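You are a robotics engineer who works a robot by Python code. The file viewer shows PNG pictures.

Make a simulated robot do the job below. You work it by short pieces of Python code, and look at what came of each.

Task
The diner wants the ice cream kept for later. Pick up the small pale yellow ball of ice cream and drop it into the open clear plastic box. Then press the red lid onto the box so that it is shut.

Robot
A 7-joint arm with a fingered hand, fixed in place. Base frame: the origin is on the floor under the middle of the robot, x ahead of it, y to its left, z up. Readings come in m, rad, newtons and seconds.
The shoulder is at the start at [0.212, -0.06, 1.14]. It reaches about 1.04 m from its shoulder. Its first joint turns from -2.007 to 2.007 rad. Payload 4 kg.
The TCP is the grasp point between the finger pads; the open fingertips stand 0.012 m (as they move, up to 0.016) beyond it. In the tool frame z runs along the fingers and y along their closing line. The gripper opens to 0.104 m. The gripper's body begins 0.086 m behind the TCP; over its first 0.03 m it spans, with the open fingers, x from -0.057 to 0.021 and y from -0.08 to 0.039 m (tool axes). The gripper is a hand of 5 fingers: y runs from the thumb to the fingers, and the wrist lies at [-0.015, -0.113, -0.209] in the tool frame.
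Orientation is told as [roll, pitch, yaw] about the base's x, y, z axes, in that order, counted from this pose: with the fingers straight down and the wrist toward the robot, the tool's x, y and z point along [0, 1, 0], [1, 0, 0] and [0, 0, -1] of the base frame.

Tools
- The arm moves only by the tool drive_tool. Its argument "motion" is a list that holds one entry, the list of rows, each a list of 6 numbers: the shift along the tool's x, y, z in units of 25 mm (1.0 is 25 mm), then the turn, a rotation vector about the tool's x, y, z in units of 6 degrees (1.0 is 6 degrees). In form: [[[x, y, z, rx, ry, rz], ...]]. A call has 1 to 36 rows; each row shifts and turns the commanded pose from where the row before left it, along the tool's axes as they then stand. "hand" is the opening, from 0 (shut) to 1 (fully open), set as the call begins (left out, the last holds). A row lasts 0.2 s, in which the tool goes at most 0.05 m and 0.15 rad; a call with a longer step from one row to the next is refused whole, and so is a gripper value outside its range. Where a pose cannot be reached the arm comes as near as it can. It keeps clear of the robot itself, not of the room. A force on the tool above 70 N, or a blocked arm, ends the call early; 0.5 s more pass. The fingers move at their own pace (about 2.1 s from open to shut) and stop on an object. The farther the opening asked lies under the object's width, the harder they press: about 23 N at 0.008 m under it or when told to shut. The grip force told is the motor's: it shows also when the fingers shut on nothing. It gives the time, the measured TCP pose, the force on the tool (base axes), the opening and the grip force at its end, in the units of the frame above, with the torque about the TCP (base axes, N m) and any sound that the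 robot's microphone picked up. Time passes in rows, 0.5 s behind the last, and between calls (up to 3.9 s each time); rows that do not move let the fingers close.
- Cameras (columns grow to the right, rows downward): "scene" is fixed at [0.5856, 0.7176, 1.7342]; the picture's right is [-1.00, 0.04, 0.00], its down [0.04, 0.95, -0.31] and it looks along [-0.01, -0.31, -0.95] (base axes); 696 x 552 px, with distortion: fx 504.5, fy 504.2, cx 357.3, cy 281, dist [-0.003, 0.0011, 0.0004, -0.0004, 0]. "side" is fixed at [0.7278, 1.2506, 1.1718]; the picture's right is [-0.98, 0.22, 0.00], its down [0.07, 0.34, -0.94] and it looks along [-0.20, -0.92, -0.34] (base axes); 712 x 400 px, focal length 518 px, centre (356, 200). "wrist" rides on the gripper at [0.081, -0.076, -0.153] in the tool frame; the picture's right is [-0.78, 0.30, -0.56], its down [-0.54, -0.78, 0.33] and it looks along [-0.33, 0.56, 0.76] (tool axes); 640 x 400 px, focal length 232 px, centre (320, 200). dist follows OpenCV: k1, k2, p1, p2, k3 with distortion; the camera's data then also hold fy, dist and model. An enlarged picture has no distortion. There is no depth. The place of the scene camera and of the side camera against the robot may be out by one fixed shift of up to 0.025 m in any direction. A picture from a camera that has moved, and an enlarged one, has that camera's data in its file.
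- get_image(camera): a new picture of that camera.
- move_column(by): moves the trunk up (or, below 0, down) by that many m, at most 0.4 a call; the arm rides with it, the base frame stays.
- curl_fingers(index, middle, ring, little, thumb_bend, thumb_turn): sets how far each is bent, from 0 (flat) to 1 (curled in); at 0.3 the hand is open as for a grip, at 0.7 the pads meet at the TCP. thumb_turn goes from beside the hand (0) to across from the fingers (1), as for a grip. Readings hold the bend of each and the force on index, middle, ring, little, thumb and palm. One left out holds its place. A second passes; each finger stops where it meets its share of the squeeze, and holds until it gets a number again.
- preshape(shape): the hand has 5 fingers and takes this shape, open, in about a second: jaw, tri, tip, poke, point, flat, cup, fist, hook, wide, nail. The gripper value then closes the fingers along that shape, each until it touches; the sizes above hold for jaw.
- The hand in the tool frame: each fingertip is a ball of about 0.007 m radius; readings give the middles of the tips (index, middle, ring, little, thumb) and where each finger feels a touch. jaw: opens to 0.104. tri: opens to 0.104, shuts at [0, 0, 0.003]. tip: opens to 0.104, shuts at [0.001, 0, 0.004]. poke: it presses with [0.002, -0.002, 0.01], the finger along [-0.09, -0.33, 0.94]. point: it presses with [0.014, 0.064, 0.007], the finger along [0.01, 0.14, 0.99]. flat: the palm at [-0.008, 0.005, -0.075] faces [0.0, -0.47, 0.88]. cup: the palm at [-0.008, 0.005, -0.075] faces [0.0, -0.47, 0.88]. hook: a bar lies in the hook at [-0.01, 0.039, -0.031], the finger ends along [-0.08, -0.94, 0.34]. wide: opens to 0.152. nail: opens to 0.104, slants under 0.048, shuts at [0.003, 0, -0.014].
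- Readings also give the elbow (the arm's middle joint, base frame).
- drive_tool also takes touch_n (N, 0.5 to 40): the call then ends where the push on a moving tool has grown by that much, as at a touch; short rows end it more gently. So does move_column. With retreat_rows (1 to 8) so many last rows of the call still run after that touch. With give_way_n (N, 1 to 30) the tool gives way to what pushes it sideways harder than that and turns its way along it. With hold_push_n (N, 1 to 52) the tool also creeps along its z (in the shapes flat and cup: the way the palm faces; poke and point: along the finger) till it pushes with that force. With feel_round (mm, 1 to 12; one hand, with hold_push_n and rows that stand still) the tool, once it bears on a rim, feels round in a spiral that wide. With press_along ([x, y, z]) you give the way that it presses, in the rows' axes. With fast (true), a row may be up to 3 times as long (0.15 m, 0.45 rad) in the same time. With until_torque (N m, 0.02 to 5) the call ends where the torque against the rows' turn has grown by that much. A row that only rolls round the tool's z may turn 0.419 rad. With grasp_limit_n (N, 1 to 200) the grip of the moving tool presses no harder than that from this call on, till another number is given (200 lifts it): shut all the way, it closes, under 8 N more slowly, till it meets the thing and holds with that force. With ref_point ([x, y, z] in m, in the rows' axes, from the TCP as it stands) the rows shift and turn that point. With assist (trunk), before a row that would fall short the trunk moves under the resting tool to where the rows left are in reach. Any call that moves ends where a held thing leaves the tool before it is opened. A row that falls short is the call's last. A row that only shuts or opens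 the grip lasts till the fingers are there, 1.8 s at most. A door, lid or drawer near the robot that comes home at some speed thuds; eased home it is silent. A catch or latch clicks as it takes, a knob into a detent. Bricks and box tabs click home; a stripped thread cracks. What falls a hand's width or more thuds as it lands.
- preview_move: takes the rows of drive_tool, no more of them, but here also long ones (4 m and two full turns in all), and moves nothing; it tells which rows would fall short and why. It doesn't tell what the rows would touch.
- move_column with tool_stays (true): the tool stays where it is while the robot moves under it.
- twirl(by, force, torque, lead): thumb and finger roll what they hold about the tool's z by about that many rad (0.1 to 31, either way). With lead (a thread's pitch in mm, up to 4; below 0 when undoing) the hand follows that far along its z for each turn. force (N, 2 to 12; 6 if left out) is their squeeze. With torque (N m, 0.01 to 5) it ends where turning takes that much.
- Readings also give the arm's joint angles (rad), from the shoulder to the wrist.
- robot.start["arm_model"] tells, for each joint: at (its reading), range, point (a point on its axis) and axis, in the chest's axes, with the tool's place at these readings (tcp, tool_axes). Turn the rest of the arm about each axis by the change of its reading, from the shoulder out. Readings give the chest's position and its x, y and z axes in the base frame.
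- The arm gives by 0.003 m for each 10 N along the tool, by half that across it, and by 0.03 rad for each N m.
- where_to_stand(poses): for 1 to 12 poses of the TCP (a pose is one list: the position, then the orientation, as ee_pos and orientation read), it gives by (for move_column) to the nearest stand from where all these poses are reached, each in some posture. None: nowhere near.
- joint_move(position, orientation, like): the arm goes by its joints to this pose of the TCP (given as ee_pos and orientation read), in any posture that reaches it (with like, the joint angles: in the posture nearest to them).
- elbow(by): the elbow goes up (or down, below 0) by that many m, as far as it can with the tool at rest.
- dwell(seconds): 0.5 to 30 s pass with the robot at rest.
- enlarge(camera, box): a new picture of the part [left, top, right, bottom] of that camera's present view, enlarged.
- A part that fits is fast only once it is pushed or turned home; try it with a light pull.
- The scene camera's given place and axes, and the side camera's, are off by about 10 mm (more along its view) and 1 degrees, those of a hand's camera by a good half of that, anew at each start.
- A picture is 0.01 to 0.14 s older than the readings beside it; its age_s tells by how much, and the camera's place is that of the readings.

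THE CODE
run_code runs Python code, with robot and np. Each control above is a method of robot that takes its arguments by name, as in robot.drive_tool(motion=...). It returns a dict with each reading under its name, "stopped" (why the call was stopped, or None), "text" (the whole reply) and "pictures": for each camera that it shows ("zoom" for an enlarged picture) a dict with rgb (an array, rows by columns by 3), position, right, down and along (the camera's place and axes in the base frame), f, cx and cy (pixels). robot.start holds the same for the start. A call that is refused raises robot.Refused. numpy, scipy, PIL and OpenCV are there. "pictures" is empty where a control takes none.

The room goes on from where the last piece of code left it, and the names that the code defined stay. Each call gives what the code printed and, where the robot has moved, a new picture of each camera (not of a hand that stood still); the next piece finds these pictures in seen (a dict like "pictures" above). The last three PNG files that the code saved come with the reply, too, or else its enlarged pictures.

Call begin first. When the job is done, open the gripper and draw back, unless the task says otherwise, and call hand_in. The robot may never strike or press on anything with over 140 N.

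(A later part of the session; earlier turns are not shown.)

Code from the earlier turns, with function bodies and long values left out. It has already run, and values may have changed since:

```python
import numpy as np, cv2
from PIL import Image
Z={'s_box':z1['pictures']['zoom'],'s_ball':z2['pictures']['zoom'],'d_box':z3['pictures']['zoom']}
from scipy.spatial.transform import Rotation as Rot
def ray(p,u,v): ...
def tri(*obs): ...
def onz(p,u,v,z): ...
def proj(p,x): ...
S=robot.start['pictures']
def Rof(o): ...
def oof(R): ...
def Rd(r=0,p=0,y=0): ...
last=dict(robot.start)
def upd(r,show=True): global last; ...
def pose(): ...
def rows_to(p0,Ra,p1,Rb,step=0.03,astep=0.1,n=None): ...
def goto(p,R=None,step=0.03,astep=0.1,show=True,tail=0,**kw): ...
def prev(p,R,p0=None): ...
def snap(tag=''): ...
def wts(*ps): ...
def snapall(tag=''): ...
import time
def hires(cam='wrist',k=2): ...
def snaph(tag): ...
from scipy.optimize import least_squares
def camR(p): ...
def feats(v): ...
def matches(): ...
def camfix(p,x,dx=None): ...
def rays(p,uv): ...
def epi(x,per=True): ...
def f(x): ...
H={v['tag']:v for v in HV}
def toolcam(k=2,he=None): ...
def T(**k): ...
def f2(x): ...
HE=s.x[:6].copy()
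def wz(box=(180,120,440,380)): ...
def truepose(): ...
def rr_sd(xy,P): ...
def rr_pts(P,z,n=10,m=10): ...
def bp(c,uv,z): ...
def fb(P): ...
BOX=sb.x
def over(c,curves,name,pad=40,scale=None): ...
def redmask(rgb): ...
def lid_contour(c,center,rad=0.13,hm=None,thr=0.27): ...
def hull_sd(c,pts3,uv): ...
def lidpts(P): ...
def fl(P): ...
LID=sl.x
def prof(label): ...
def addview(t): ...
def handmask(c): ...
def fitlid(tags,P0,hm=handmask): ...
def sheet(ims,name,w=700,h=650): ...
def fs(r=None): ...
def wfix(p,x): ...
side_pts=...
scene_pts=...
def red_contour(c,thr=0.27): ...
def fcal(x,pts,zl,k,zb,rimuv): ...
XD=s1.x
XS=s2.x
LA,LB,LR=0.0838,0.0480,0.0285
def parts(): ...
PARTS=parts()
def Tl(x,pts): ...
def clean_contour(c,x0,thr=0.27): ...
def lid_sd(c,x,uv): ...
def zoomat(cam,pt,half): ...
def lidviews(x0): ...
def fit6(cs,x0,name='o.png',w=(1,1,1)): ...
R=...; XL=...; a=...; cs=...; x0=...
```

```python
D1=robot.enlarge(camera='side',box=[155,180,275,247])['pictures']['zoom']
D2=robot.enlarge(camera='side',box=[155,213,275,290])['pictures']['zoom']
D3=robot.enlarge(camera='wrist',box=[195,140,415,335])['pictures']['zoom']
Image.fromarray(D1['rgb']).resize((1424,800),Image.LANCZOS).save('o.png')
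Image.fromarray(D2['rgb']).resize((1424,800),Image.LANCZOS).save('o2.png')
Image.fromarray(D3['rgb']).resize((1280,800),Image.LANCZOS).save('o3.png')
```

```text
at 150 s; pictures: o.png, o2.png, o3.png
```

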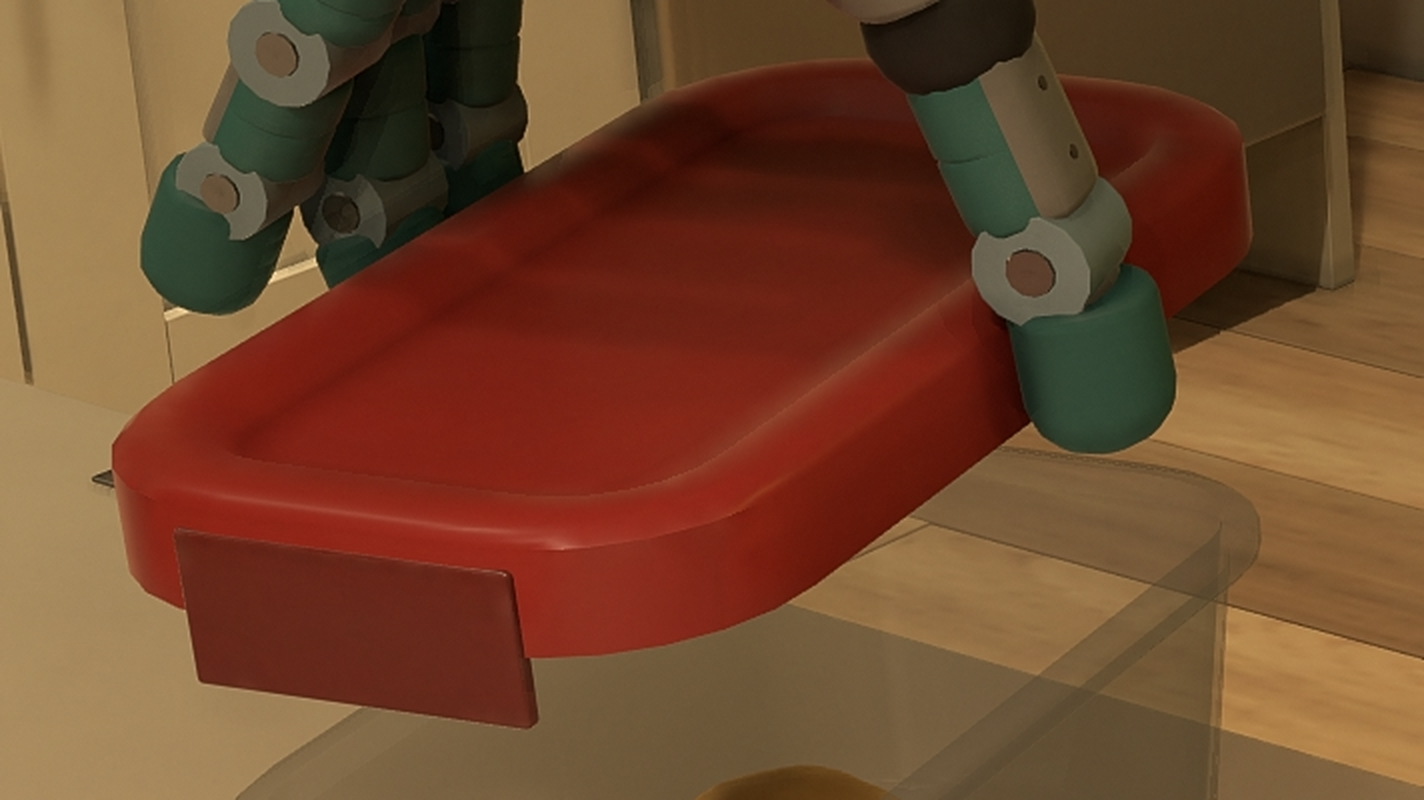

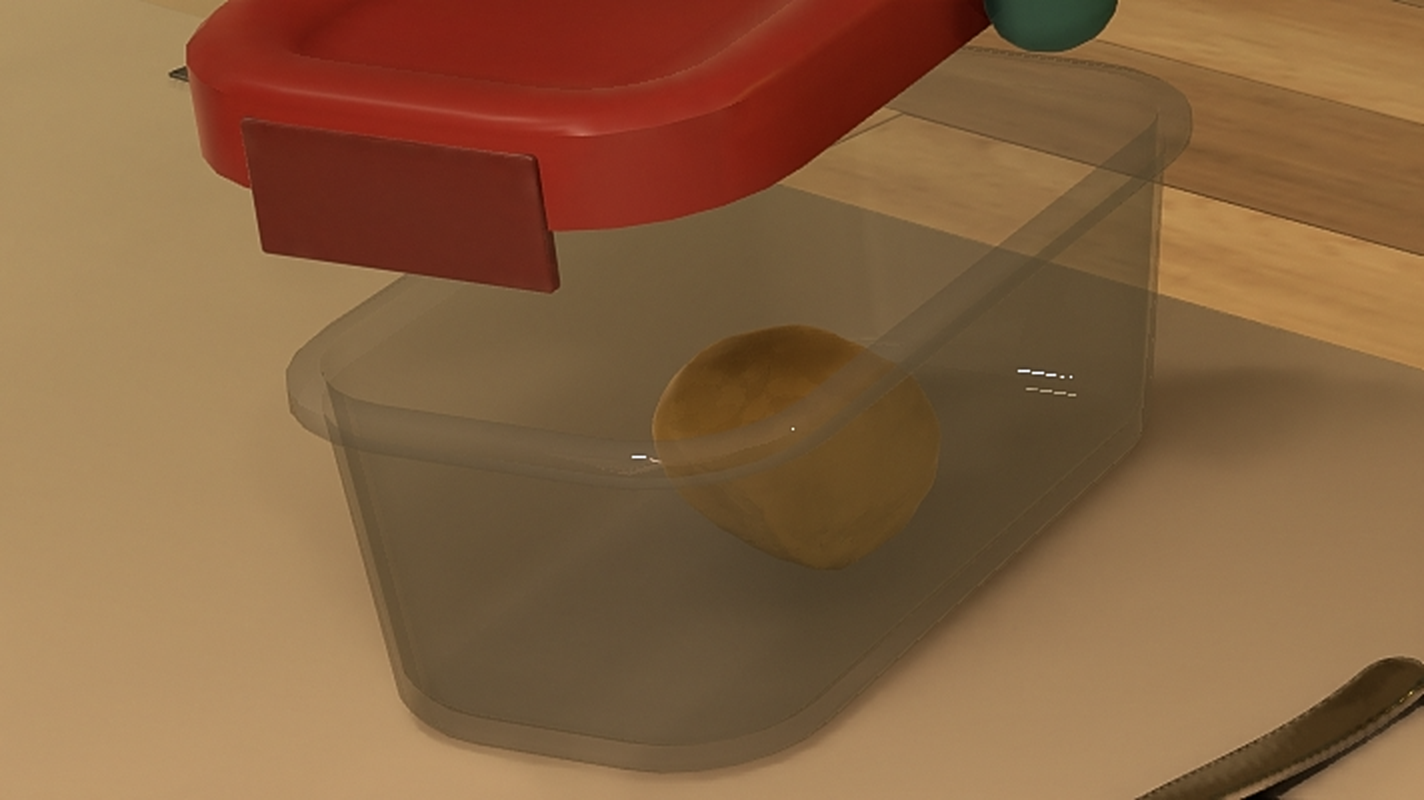

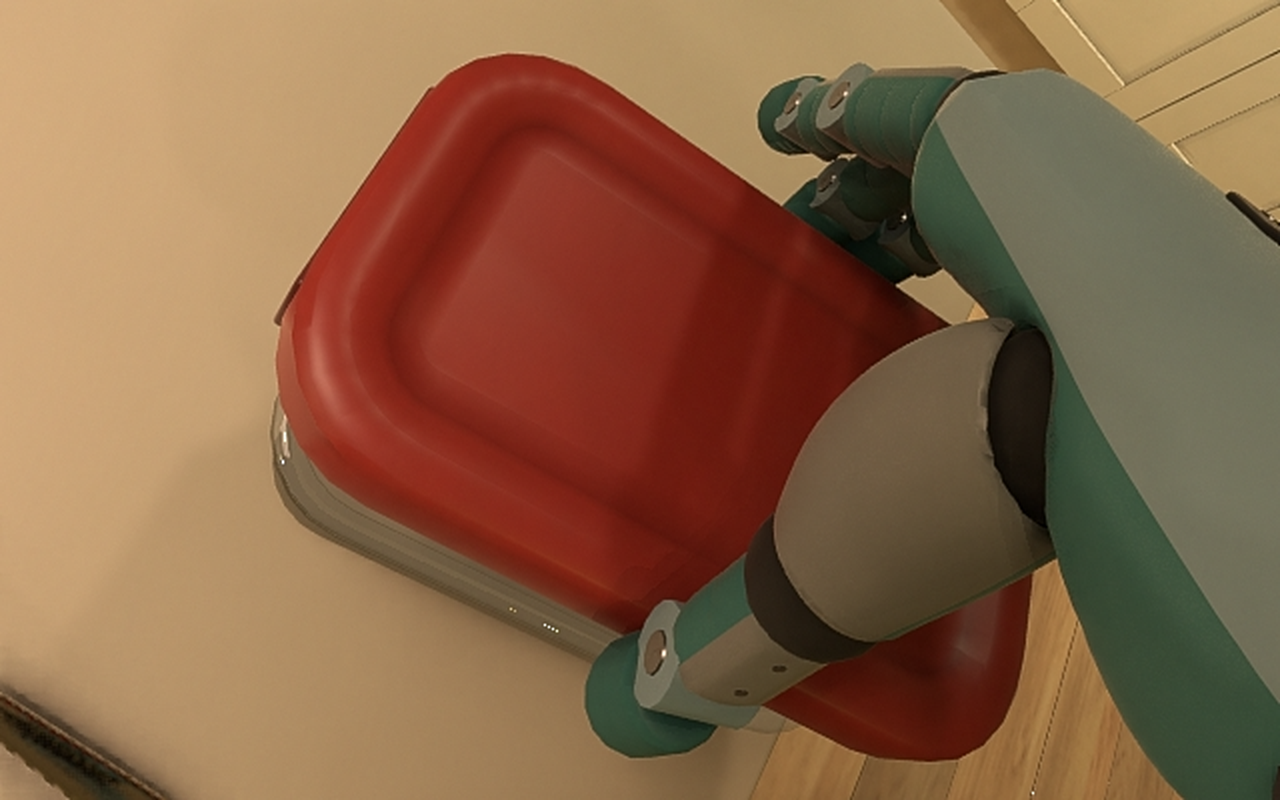

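```python
from scipy.ndimage import map_coordinates, gaussian_filter
def hullpoly(c,pts3):
    h=cv2.convexHull(proj(c,pts3).astype(np.float32))[:,0].astype(float);return h
def sil_samples(c,pts3,sp):
    h=hullpoly(c,pts3);e=np.roll(h,-1,0)-h;L=np.linalg.norm(e,axis=1);cum=np.r_[0,np.cumsum(L)]
    t=np.arange(0,cum[-1],sp);i=np.searchsorted(cum,t,side='right')-1
    p=h[i]+e[i]*((t-cum[i])/L[i])[:,None];n=np.c_[e[i,1],-e[i,0]]/L[i,None]
    if ((h.mean(0)-p)*n).sum(1).mean()>0:n=-n
    return p,n
def samp(im,q): return np.stack([map_coordinates(im[...,k],[q[...,1]-0.5,q[...,0]-0.5],order=1,mode='nearest') for k in range(3)],-1)
def snap_edges(c,pts3,kind,rng_mm,sp_mm=3):
    im=gaussian_filter(c['rgb'].astype(float),(0.7,0.7,0));Hh,Ww=im.shape[:2]
    pm=c['f']/((pts3.mean(0)-c['position'])@c['along'])/1000
    p,n=sil_samples(c,pts3,sp_mm*pm);rng=max(2.5,rng_mm*pm)
    ts=np.arange(-rng,rng+0.01,0.25);tg=np.c_[-n[:,1],n[:,0]]
    pr=np.mean([samp(im,p[:,None]+n[:,None]*ts[None,:,None]+tg[:,None]*o) for o in (-1.5,0,1.5)],0)
    g=np.linalg.norm(pr[:,4:]-pr[:,:-4],axis=2);t2=ts[2:-2]
    gw=g*np.exp(-0.5*(t2/rng/0.9)**2);k=gw.argmax(1);st=g[np.arange(len(k)),k]
    q=p+n*t2[k][:,None];ins=samp(im,q-n*3);out=samp(im,q+n*3)
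    def green(x): return (x[:,1]>0.9*x[:,0])
    ok=(k>0)&(k<len(t2)-1)&(q[:,0]>4)&(q[:,1]>4)&(q[:,0]<Ww-4)&(q[:,1]<Hh-4)
    if Ww==1280: ok&=(abs(q[:,0]-640)>4)&(abs(q[:,1]-400)>4)
    if kind=='lid': ok&=(redmask(ins)>0.27)&(redmask(out)<redmask(ins)-0.1)&(st>5)&~green(out)
    else: ok&=(st>1.5)&~green(out)&~green(ins)&(redmask(ins)<0.25)&(redmask(out)<0.25)
    return q[ok]
def lidmain(d):
    a,b,r,h1,h2=d[:5]
    return np.vstack([rr_pts([0,0,0,a,b,r],0,9,0),rr_pts([0,0,0,a,b,r],h1,9,0),rr_pts([0,0,0,a-0.004,b-0.004,r-0.004],h2,9,0)])
def tabc(d):
    tx,ty,z0,z1=d[5:9];return np.array([[tx,ty,z1],[tx,-ty,z1],[tx,-ty,z0],[tx,ty,z0]])
def tabbox(d,sg=1):
    t=tabc(d);return np.vstack([t,t-[0.002,0,0]])*[sg,1,1]
def boxrim(b):
    cx,cy,th,a,bb,r,z,hb=b[:8]
    return np.vstack([rr_pts(b,z-hb,9,0),rr_pts(b,z-0.001,9,0),rr_pts([cx,cy,th,a-0.001,bb-0.001,r-0.001],z,9,0)])
def base(p,kind): return dict(p)
raw={'d_lid':Z['d_lid'],'d_box':Z['d_box'],'D1':D1,'D2':D2,'s_box':Z['s_box'],'D3':D3}
raw['s_held']=robot.enlarge(camera='scene',box=[190,215,320,330])['pictures']['zoom']
WT=list('abcdeikl')+['D3']
wbase={t:H[t]['c'] for t in 'abcdeikl'};wbase['D3']=camfix(D3,HE)
def unpack(x):
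    o={};o['XD']=x[0:6];o['XS']=x[6:12];o['d']=x[12:21];o['b']=x[21:29]
    o['L0']=np.r_[x[29:32],0,0,x[32]];o['L1']=x[33:39];o['w']=x[39:].reshape(-1,6)
    C={t:camfix(raw[t],o['XD']) for t in ('d_lid','d_box','D1','D2')}
    C.update({t:camfix(raw[t],o['XS']) for t in ('s_box','s_held')})
    C.update({t:camfix(wbase[t],np.zeros(6),w) for t,w in zip(WT,o['w'])})
    o['C']=C;return o
lidobs=[('d_lid','L0'),('s_box','L0')]+[(t,'L0') for t in 'abcdei']+[('D1','L1'),('s_held','L1'),('D3','L1')]
boxobs=['d_box','D2','s_box']+list('abcdeikl')
tabobs=[('d_lid','L0',[(453,269.5),(587,212),(595,271),(464,333)]),('D1','L1',[(87,264.5),(256.5,285.5),(267,364.5),(99.5,341)])]
x=np.r_[XD,XS,[0.0838,0.048,0.0285,0.016,0.019,0.086,0.0235,-0.0085,0.0135],BOX[:6],BOX[6]+0.002,0.005,LID[0],LID[1],LID[6],LID[2],XL,np.zeros(6*len(WT))]
o=unpack(x)
for t,l,uv in tabobs: print(proj(o['C'][t],Tl(o[l],tabc(o['d']))).round(1).tolist(),uv)
def getedges(o,rng):
    E={}
    for t,l in lidobs:
        c=o['C'][t];q=snap_edges(c,Tl(o[l],lidmain(o['d'])),'lid',rng)
        pm=c['f']/((o[l][:3]-c['position'])@c['along'])/1000
        for sg in (1,-1): q=q[hull_sd(c,Tl(o[l],tabbox(o['d'],sg)),q)>2*pm]
        E[t,l]=(q,pm)
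    for t in boxobs:
        c=o['C'][t];q=snap_edges(c,boxrim(o['b']),'box',rng)
        if t in('d_box','D2'):
            u=proj(c,rr_pts(o['b'],o['b'][6]));A,B=u[u[:,0].argmin()],u[u[:,0].argmax()]
            pm=c['f']/0.92/1000
            q=q[(q[:,1]<A[1]+(q[:,0]-A[0])*(B[1]-A[1])/(B[0]-A[0]))|(q[:,0]<A[0]+5*pm)|(q[:,0]>B[0]-3*pm)]
        E[t,'b']=(q,c['f']/((np.r_[o['b'][:2],0.8]-c['position'])@c['along'])/1000)
    return E
def resid(x,E,split=False):
    o=unpack(x);r={};lm=lidmain(o['d']);br=boxrim(o['b'])
    for (t,l),(q,pm) in E.items():
        r[t,l]=hull_sd(o['C'][t],br if l=='b' else Tl(o[l],lm),q)/pm/0.4 if len(q) else np.zeros(0)
    for t,l,uv in tabobs: r[t,'tab']=(proj(o['C'][t],Tl(o[l],tabc(o['d'])))-uv).ravel()/3/0.25
    r['p1']=np.concatenate([(proj(camfix(z,o['XD']),p)-uv)/z['f']/0.004 for z,p,uv in side_pts])
    r['p2']=np.concatenate([(proj(camfix(z,o['XS']),p)-uv)/z['f']/0.003 for z,p,uv in scene_pts])
    r['prior']=np.r_[o['XD']/0.02,o['XS']/0.02,(o['w']/np.array([.0007]*3+[.002]*3)).ravel(),(o['b'][7]-0.005)/0.001]
    return r if split else np.concatenate(list(r.values()))
def rho_fit(x,E):
    n=len(resid(x,E,True)['prior'])
    def g(x):
        r=resid(x,E);a=r[:-n];return np.r_[np.sign(a)*np.sqrt(np.log1p(a*a)),r[-n:]*1.0]
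    return least_squares(g,x,x_scale=0.001,max_nfev=12).x
t0=time.time()
for rng in (3.5,2,1.2):
    E=getedges(unpack(x),rng);x=rho_fit(x,E);o=unpack(x)
    print(rng,time.time()-t0,'lid dims',o['d'].round(4),'box',o['b'].round(4),np.degrees(o['b'][2]).round(2),'held',o['L1'][:3].round(4),np.degrees(o['L1'][3:]).round(2))
print({k:(len(v),float(np.median(abs(v)).round(2))) for k,v in resid(x,E,True).items()});print(o['w'].round(4),o['XD'].round(4),o['XS'].round(4))
```

```text
[[586.4, 211.9], [462.4, 268.7], [472.2, 331.9], [594.8, 272.9]] [(453, 269.5), (587, 212), (595, 271), (464, 333)]
[[239.6, 279.9], [85.9, 265.9], [102.1, 343.6], [254.6, 359.0]] [(87, 264.5), (256.5, 285.5), (267, 364.5), (99.5, 341)]
3.5 10.281081199645996 lid dims [ 0.0839  0.0488  0.0286  0.0157  0.0202 -2.3574  1.7429 -1.3626 -0.8669] box [0.7622 0.4077 1.0346 0.0814 0.0453 0.0265 0.8051 0.0049] 59.28 held [0.7651 0.4114 0.8461] [ 2.55  2.08 57.31]
2 21.03106999397278 lid dims [ 0.0839  0.0487  0.0288  0.0158  0.0206 -0.1405 -0.2211 -0.1556  0.0508] box [0.7622 0.4077 1.034  0.0814 0.0453 0.0264 0.8051 0.0053] 59.24 held [0.7655 0.4125 0.8465] [ 2.23  2.02 57.43]
1.2 27.92089581489563 lid dims [ 0.0839  0.0488  0.0289  0.0157  0.0221 -0.1409 -0.2212 -0.1545  0.05  ] box [0.7622 0.4078 1.0342 0.0814 0.0453 0.0264 0.8049 0.0052] 59.26 held [0.7658 0.4128 0.8462] [ 2.12  2.1  57.46]
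numpy/_core/fromnumeric.py:3860: RuntimeWarning: Mean of empty slice.
  return _methods._mean(a, axis=axis, dtype=dtype,
numpy/_core/_methods.py:144: RuntimeWarning: invalid value encountered in scalar divide
  ret = ret.dtype.type(ret / rcount)
{('d_lid', 'L0'): (0, nan), ('s_box', 'L0'): (90, 0.15), ('a', 'L0'): (78, 0.27), ('b', 'L0'): (99, 0.14), ('c', 'L0'): (56, 0.29), ('d', 'L0'): (61, 0.53), ('e', 'L0'): (14, 0.77), ('i', 'L0'): (76, 0.31), ('D1', 'L1'): (1, 0.44), ('s_held', 'L1'): (64, 0.37), ('D3', 'L1'): (18, 0.38), ('d_box', 'b'): (62, 0.37), ('D2', 'b'): (26, 0.25), ('s_box', 'b'): (138, 0.31), ('a', 'b'): (169, 0.06), ('b', 'b'): (174, 0.17), ('c', 'b'): (83, 0.14), ('d', 'b'): (140, 0.26), ('e', 'b'): (104, 0.22), ('i', 'b'): (66, 1.75), ('k', 'b'): (131, 0.11), ('l', 'b'): (121, 0.13), ('d_lid', 'tab'): (8, 294.67), ('D1', 'tab'): (8, 360.91), 'p1': (10, 0.25), 'p2': (10, 0.43), 'prior': (67, 0.48)}
[[-0.0002  0.0003  0.0002  0.0006  0.0006 -0.0002]
 [ 0.0004  0.0001 -0.0006  0.0004 -0.0004  0.0005]
 [ 0.0005  0.0005 -0.0004  0.0003  0.0008 -0.0001]
 [ 0.002   0.0005  0.0006  0.0003 -0.0008  0.0016]
 [ 0.0006  0.      0.      0.0011  0.0017 -0.0011]
 [ 0.0001 -0.0002  0.0006 -0.006   0.0011  0.0001]
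 [ 0.0005  0.0012  0.0008  0.0009 -0.0026 -0.0003]
 [-0.0005 -0.0014  0.0008  0.0009  0.0002  0.001 ]
 [ 0.0009 -0.0005  0.0001  0.0007 -0.0052 -0.0004]] [-0.0066  0.01    0.0102  0.0045  0.0236  0.0036] [-0.0016 -0.0035 -0.0155 -0.0132  0.0153  0.0144]
at 150 s; pictures: 327_zoom.png
```

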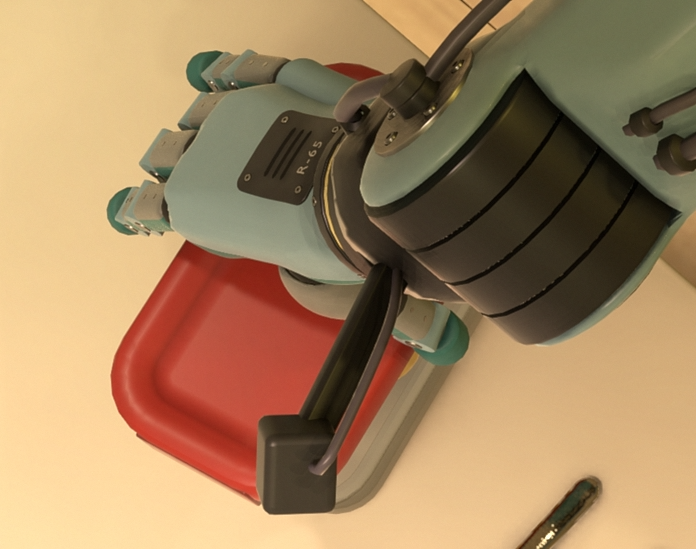

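```python
def tabc(d):
    tx,ty,z0,z1=d[5:9];return np.array([[tx,-ty,z1],[tx,ty,z1],[tx,ty,z0],[tx,-ty,z0]])
x=np.r_[XD,XS,[0.0838,0.0485,0.0285,0.016,0.019,0.086,0.025,-0.0085,0.0125],BOX[:6],BOX[6]+0.002,0.005,LID[0],LID[1],LID[6],LID[2],XL,np.zeros(6*len(WT))]
for rng in (3.5,2,1.2):
    E=getedges(unpack(x),rng);x=rho_fit(x,E);o=unpack(x)
    print(rng,'lid dims',o['d'].round(4),'box',o['b'].round(4),np.degrees(o['b'][2]).round(2),'held',o['L1'][:3].round(4),np.degrees(o['L1'][3:]).round(2),o['L0'].round(4))
print({k:(len(v),float(np.median(abs(v)).round(2))) for k,v in resid(x,E,True).items()});print(o['w'].round(4),o['XD'].round(4),o['XS'].round(4))
def lidcur(L,d): return [Tl(L,rr_pts([0,0,0,*d[:3]],z)) for z in (0,d[3])]+[Tl(L,tabc(d))]
def boxcur(b): return [rr_pts(b,b[6]-b[7]),rr_pts(b,b[6]-0.001)]
over(o['C']['D1'],lidcur(o['L1'],o['d']),'o.png',scale=1.8,pad=30)
over(o['C']['D2'],boxcur(o['b']),'o2.png',scale=1.8,pad=60)
over(o['C']['D3'],lidcur(o['L1'],o['d'])+boxcur(o['b']),'o3.png',scale=2,pad=30)
```

```text
3.5 lid dims [ 0.0839  0.0488  0.0285  0.0156  0.02    0.0841  0.0252 -0.0087  0.0131] box [0.762  0.4078 1.0341 0.0814 0.0453 0.0263 0.805  0.0049] 59.25 held [0.7648 0.4118 0.8463] [ 2.27  2.27 57.18] [0.9374 0.3381 0.7527 0.     0.     2.3533]
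2 lid dims [ 0.0839  0.0489  0.0285  0.0156  0.0202  0.0842  0.0252 -0.0084  0.0133] box [0.7619 0.4078 1.0341 0.0814 0.0453 0.0263 0.8051 0.005 ] 59.25 held [0.7649 0.4119 0.8461] [ 2.2   2.2  57.24] [0.9374 0.3381 0.7527 0.     0.     2.3531]
1.2 lid dims [ 0.0839  0.0489  0.0286  0.0155  0.0203  0.0842  0.0252 -0.0085  0.0132] box [0.762  0.4078 1.0342 0.0814 0.0453 0.0263 0.805  0.0052] 59.26 held [0.765  0.412  0.8461] [ 2.12  2.12 57.28] [0.9374 0.338  0.7527 0.     0.     2.3528]
{('d_lid', 'L0'): (76, 0.34), ('s_box', 'L0'): (122, 0.02), ('a', 'L0'): (106, 0.4), ('b', 'L0'): (92, 0.14), ('c', 'L0'): (69, 0.37), ('d', 'L0'): (116, 0.46), ('e', 'L0'): (12, 0.98), ('i', 'L0'): (83, 0.17), ('D1', 'L1'): (75, 0.59), ('s_held', 'L1'): (44, 0.56), ('D3', 'L1'): (89, 0.75), ('d_box', 'b'): (61, 0.26), ('D2', 'b'): (26, 0.42), ('s_box', 'b'): (152, 0.61), ('a', 'b'): (168, 0.06), ('b', 'b'): (174, 0.28), ('c', 'b'): (82, 0.17), ('d', 'b'): (139, 0.21), ('e', 'b'): (99, 0.2), ('i', 'b'): (58, 1.34), ('k', 'b'): (131, 0.16), ('l', 'b'): (121, 0.09), ('d_lid', 'tab'): (8, 0.83), ('D1', 'tab'): (8, 1.54), 'p1': (10, 0.55), 'p2': (10, 0.35), 'prior': (67, 0.45)}
[[-0.0005  0.0003  0.0004  0.0004  0.0004 -0.0001]
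 [ 0.0001  0.0001 -0.0005  0.0004 -0.0006 -0.0002]
 [ 0.0001  0.0006 -0.0003  0.0001  0.0001 -0.001 ]
 [ 0.0017  0.0004  0.0004  0.0009 -0.0019 -0.0007]
 [-0.      0.0002  0.0001  0.0002  0.0007 -0.0001]
 [ 0.0001 -0.0015  0.0002  0.0002  0.0024 -0.0002]
 [ 0.0002  0.001   0.0009  0.0015 -0.0031 -0.0025]
 [-0.0006 -0.0014  0.0009  0.0009  0.0007  0.0012]
 [ 0.0017  0.0015 -0.0007  0.0027 -0.0061  0.0024]] [-0.0068  0.0124  0.0075  0.0067  0.0247  0.0059] [-0.0009 -0.0017 -0.017  -0.0119  0.0151  0.0162]
at 150 s; pictures: o.png, o2.png, o3.png
```

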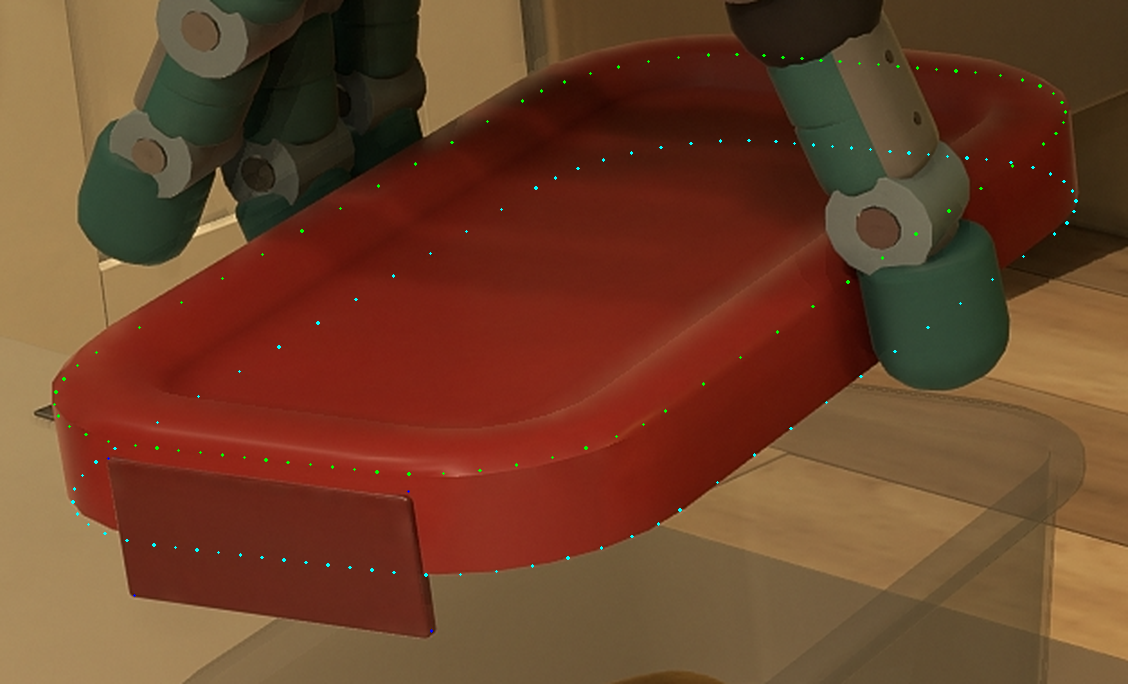

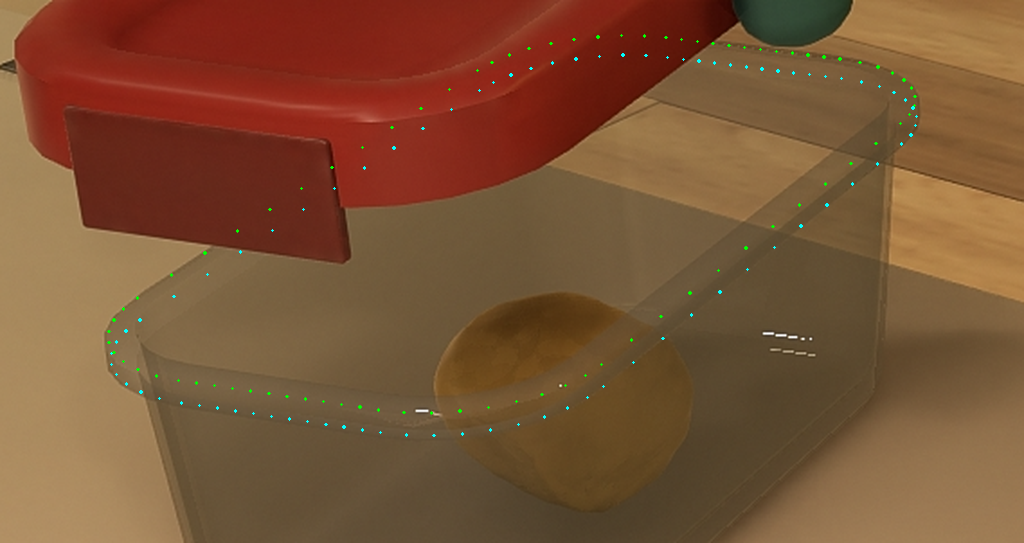

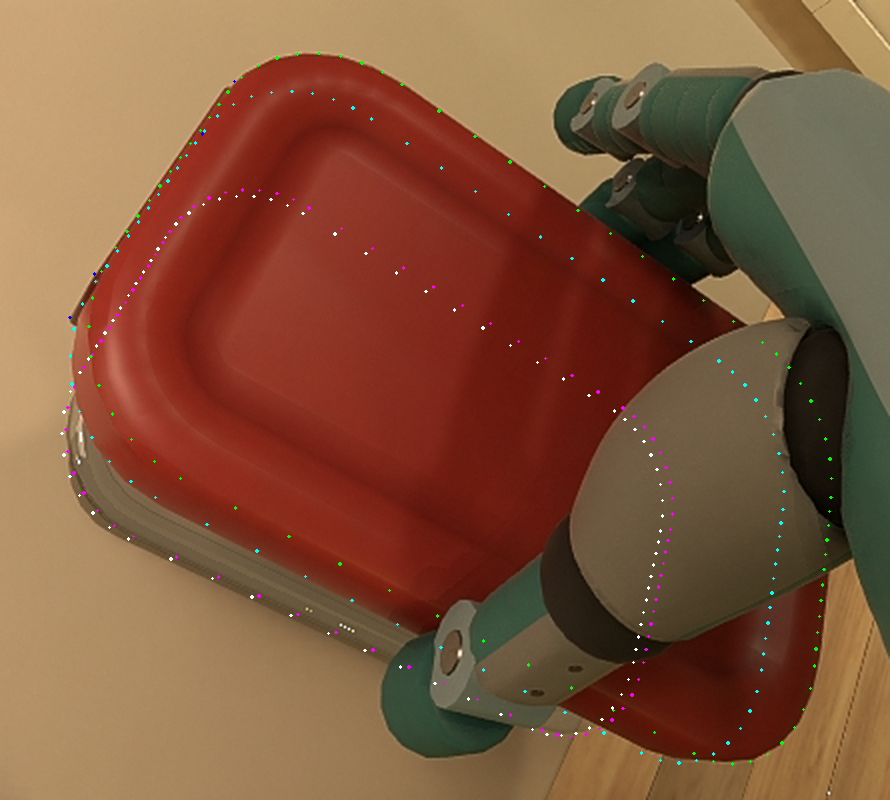

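```python
XD,XS,DL,BX=o['XD'].copy(),o['XS'].copy(),o['d'].copy(),o['b'].copy();L1=o['L1'].copy()
def move_lid(L,Lt,n=6,**kw):
    a,R=truepose()
    Q=Rot.from_euler('xyz',Lt[3:]).as_matrix()@Rot.from_euler('xyz',L[3:]).as_matrix().T
    a2=Lt[:3]+Q@(a-L[:3]);R2=Q@R
    return upd(robot.drive_tool(motion=[rows_to(a,R,a2,R2,n=n)+[[0.]*6]*3],**kw))
def measure(L,name=True,rngs=(4,2,1.2)):
    sd=camfix(robot.enlarge(camera='side',box=[158,200,278,275])['pictures']['zoom'],XD)
    sc=camfix(robot.enlarge(camera='scene',box=[195,225,315,330])['pictures']['zoom'],XS)
    w0=wz((195,140,415,335));lm=lidmain(DL)
    def cams(y): return [sd,sc,camfix(w0,np.zeros(6),y[6:12])]
    y=np.r_[L,np.zeros(6)]
    for rng in rngs:
        C=cams(y);EE=[]
        for c in C:
            q=snap_edges(c,Tl(y,lm),'lid',rng);pm=c['f']/((y[:3]-c['position'])@c['along'])/1000
            for sg in (1,-1): q=q[hull_sd(c,Tl(y,tabbox(DL,sg)),q)>2*pm]
            EE.append((q,pm))
        def g(y):
            a=np.concatenate([hull_sd(c,Tl(y,lm),q)/pm/0.4 for c,(q,pm) in zip(cams(y),EE)])
            return np.r_[np.sign(a)*np.sqrt(np.log1p(a*a)),y[6:]/np.array([.0012]*3+[.003]*3)]
        y=least_squares(g,y,x_scale=0.001,max_nfev=20).x
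    L=y[:6];Rb_=Rot.from_euler('z',BX[2]).as_matrix()
    print('lid-box (along,across,skirt over rim) mm',(Rb_.T@(L[:3]-[BX[0],BX[1],BX[6]])*1000).round(1),'rpy',np.degrees(L[3:]-[0,0,BX[2]]).round(2),'n',[len(e[0]) for e in EE],'med',[np.median(abs(hull_sd(c,Tl(y,lm),q)/pm)).round(2) for c,(q,pm) in zip(cams(y),EE)],'wc',y[6:].round(4))
    C=cams(y)
    if name:
        over(C[0],lidcur(L,DL)+boxcur(BX),'o.png',scale=1.8,pad=40)
        sheet([over(c,lidcur(L,DL)+boxcur(BX),None,scale=1.3,pad=30) for c in C[1:]],'o2.png',w=650,h=720)
        Image.fromarray(sd['rgb']).resize((1424,800),Image.LANCZOS).save('o3.png')
    return L
Lt=np.r_[BX[0],BX[1],BX[6]+0.0085+0.006,0,0,BX[2]]
move_lid(L1,Lt,n=10,touch_n=2.5);fs()
L1=measure(Lt)
```

```text
t 152.6 pos [0.7571, 0.4101, 0.8337] ori [  1.9  -2.  -28.8] F [-0.7, 0.4, 0.0] M [0.0, 0.0, -0.03] w 0.1133 ff 6.2 [0.0, 4.5, 1.8, 0.1, 6.3, 0.0] stop None {}
 bend [0.18, 0.31, 0.32, 0.1, 0.32, 1.0] 
 tips [[0.0075, 0.0759, -0.0056], [-0.0121, 0.0568, 0.0042], [-0.0279, 0.057, 0.0005], [-0.0486, 0.0699, -0.03], [-0.0047, -0.0513, 0.0033]] 
 touch [None, [-0.0102, 0.0515, 0.0052], [-0.0279, 0.0521, -0.0015], None, [-0.0035, -0.0462, -0.0068]] 
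 forces [0.0, 4.5, 1.8, 0.1, 6.3, 0.0]
lid-box (along,across,skirt over rim) mm [-0.8 -1.  14. ] rpy [-0.03  0.38 -0.19] n [62, 38, 92] med [np.float64(0.14), np.float64(0.18), np.float64(0.16)] wc [ 0.0013  0.0023 -0.0005  0.0042 -0.0053 -0.0025]
at 153 s; pictures: scene, wrist, side, o.png, o2.png, o3.png
```

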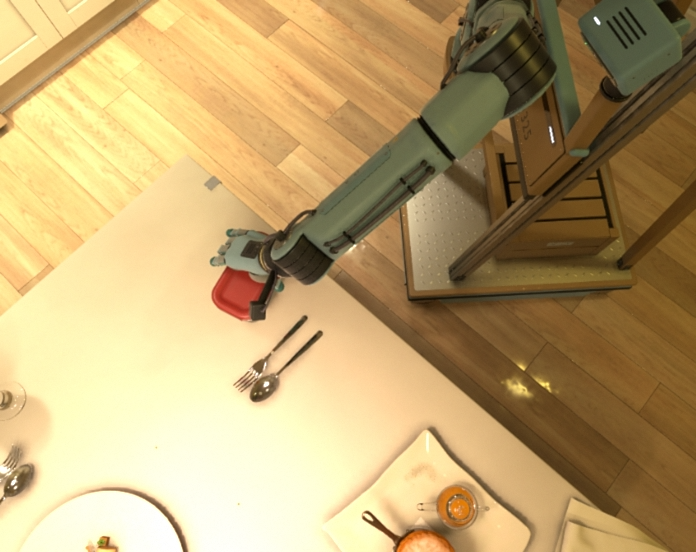

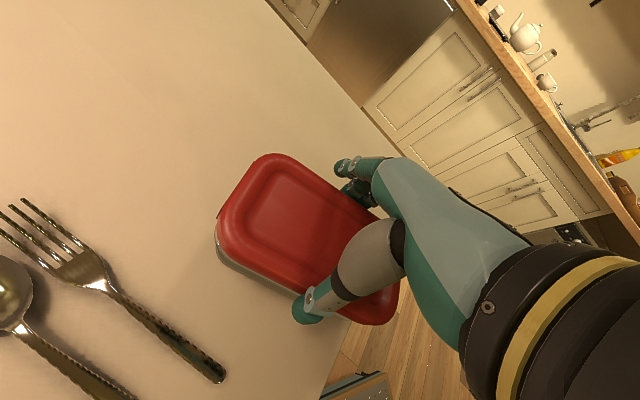

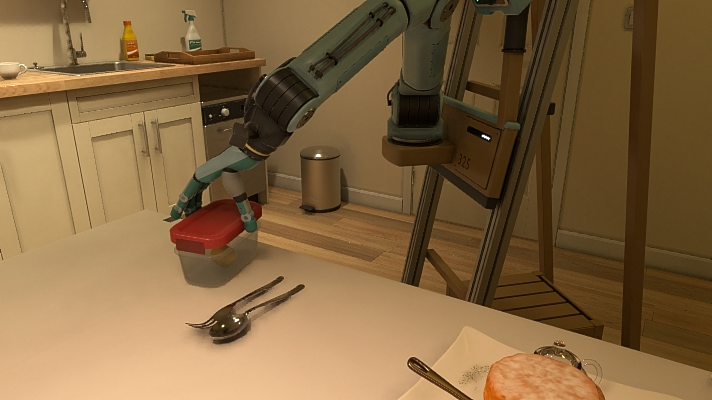

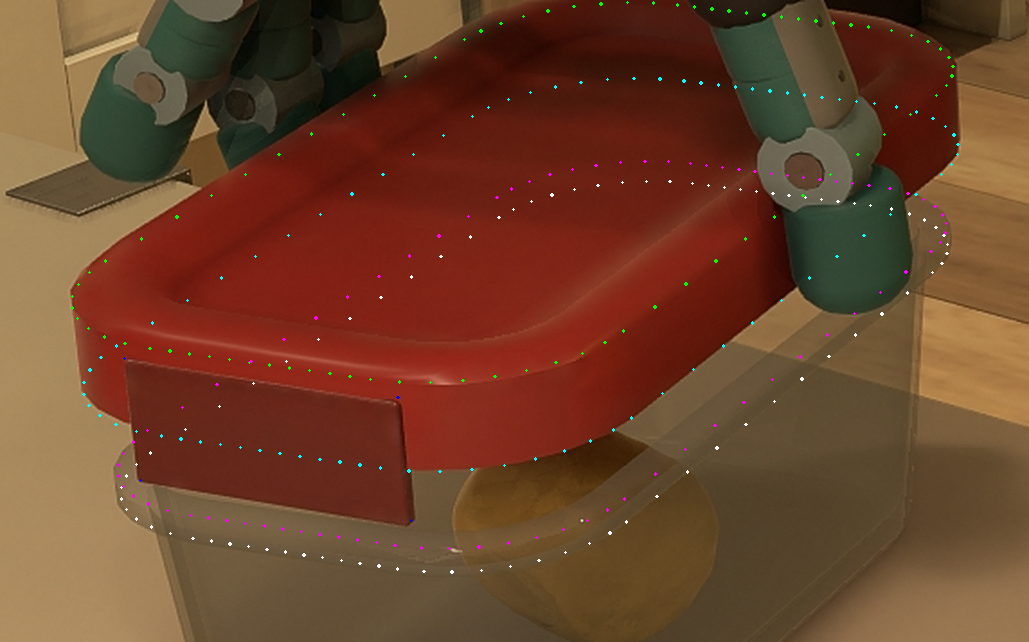

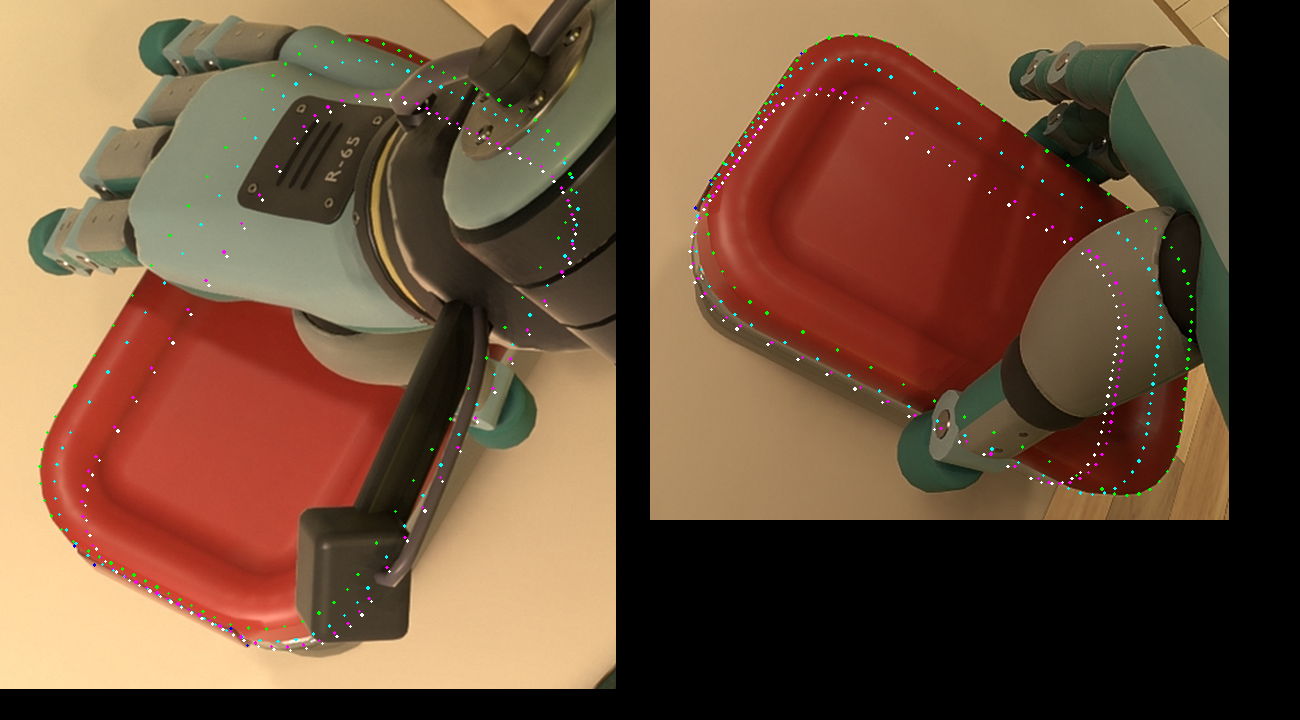

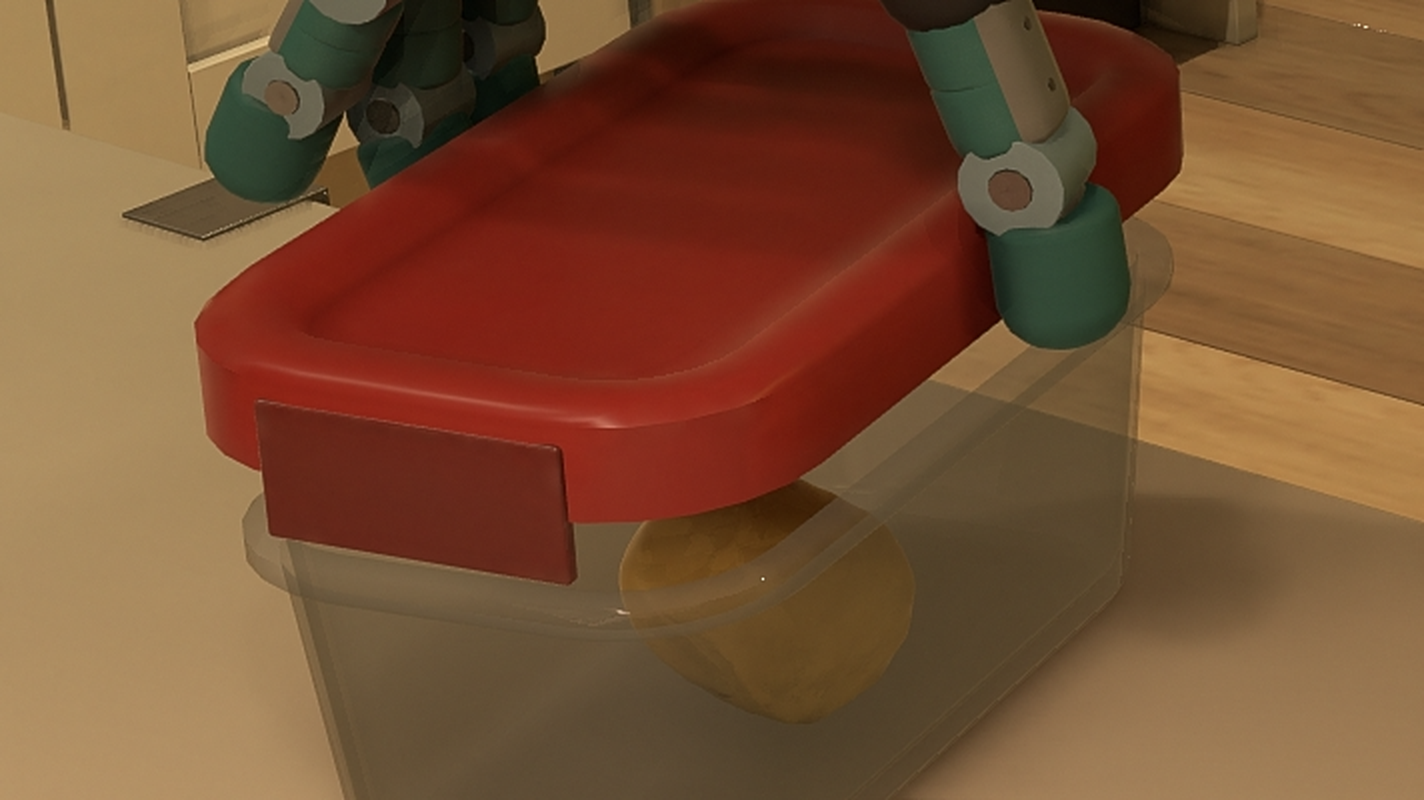

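```python
Lt=np.r_[BX[0],BX[1],BX[6]+0.012,0,0,BX[2]]
move_lid(L1,Lt,n=2,touch_n=2)
L1=Lt.copy();Lt[2]=BX[6]+0.003
r=move_lid(L1,Lt,n=6,touch_n=2);fs()
L1=measure(Lt)
```

```text
t 153.8 pos [0.7567, 0.4115, 0.831] ori [  2.6  -2.2 -29. ] F [0.3, -0.6, 0.1] M [0.02, 0.0, -0.01] w 0.1133 ff 6.3 [0.0, 4.7, 1.8, 0.0, 6.4, 0.1] stop None {}
t 155.8 pos [0.7575, 0.4116, 0.8226] ori [  2.5  -2.2 -28.9] F [0.2, 0.3, -0.4] M [-0.03, -0.01, -0.01] w 0.1133 ff 6.3 [0.1, 4.6, 1.8, 0.0, 6.5, 0.0] stop None {}
 bend [0.18, 0.31, 0.32, 0.1, 0.32, 1.0] 
 tips [[0.0075, 0.0759, -0.0056], [-0.0121, 0.0568, 0.0042], [-0.0279, 0.057, 0.0005], [-0.0486, 0.0699, -0.03], [-0.0047, -0.0513, 0.0033]] 
 touch [None, [-0.0114, 0.0516, 0.0048], [-0.0285, 0.0515, -0.0011], None, [-0.0042, -0.046, -0.0066]] 
 forces [0.1, 4.6, 1.8, 0.0, 6.5, 0.0]
lid-box (along,across,skirt over rim) mm [ 0.5 -0.5  2.7] rpy [-0.1  -0.29 -0.01] n [71, 37, 93] med [np.float64(0.15), np.float64(0.17), np.float64(0.12)] wc [ 0.0018  0.0032 -0.0004  0.0045 -0.0022 -0.0006]
at 156 s; pictures: scene, wrist, side, o.png, o2.png, o3.png
```

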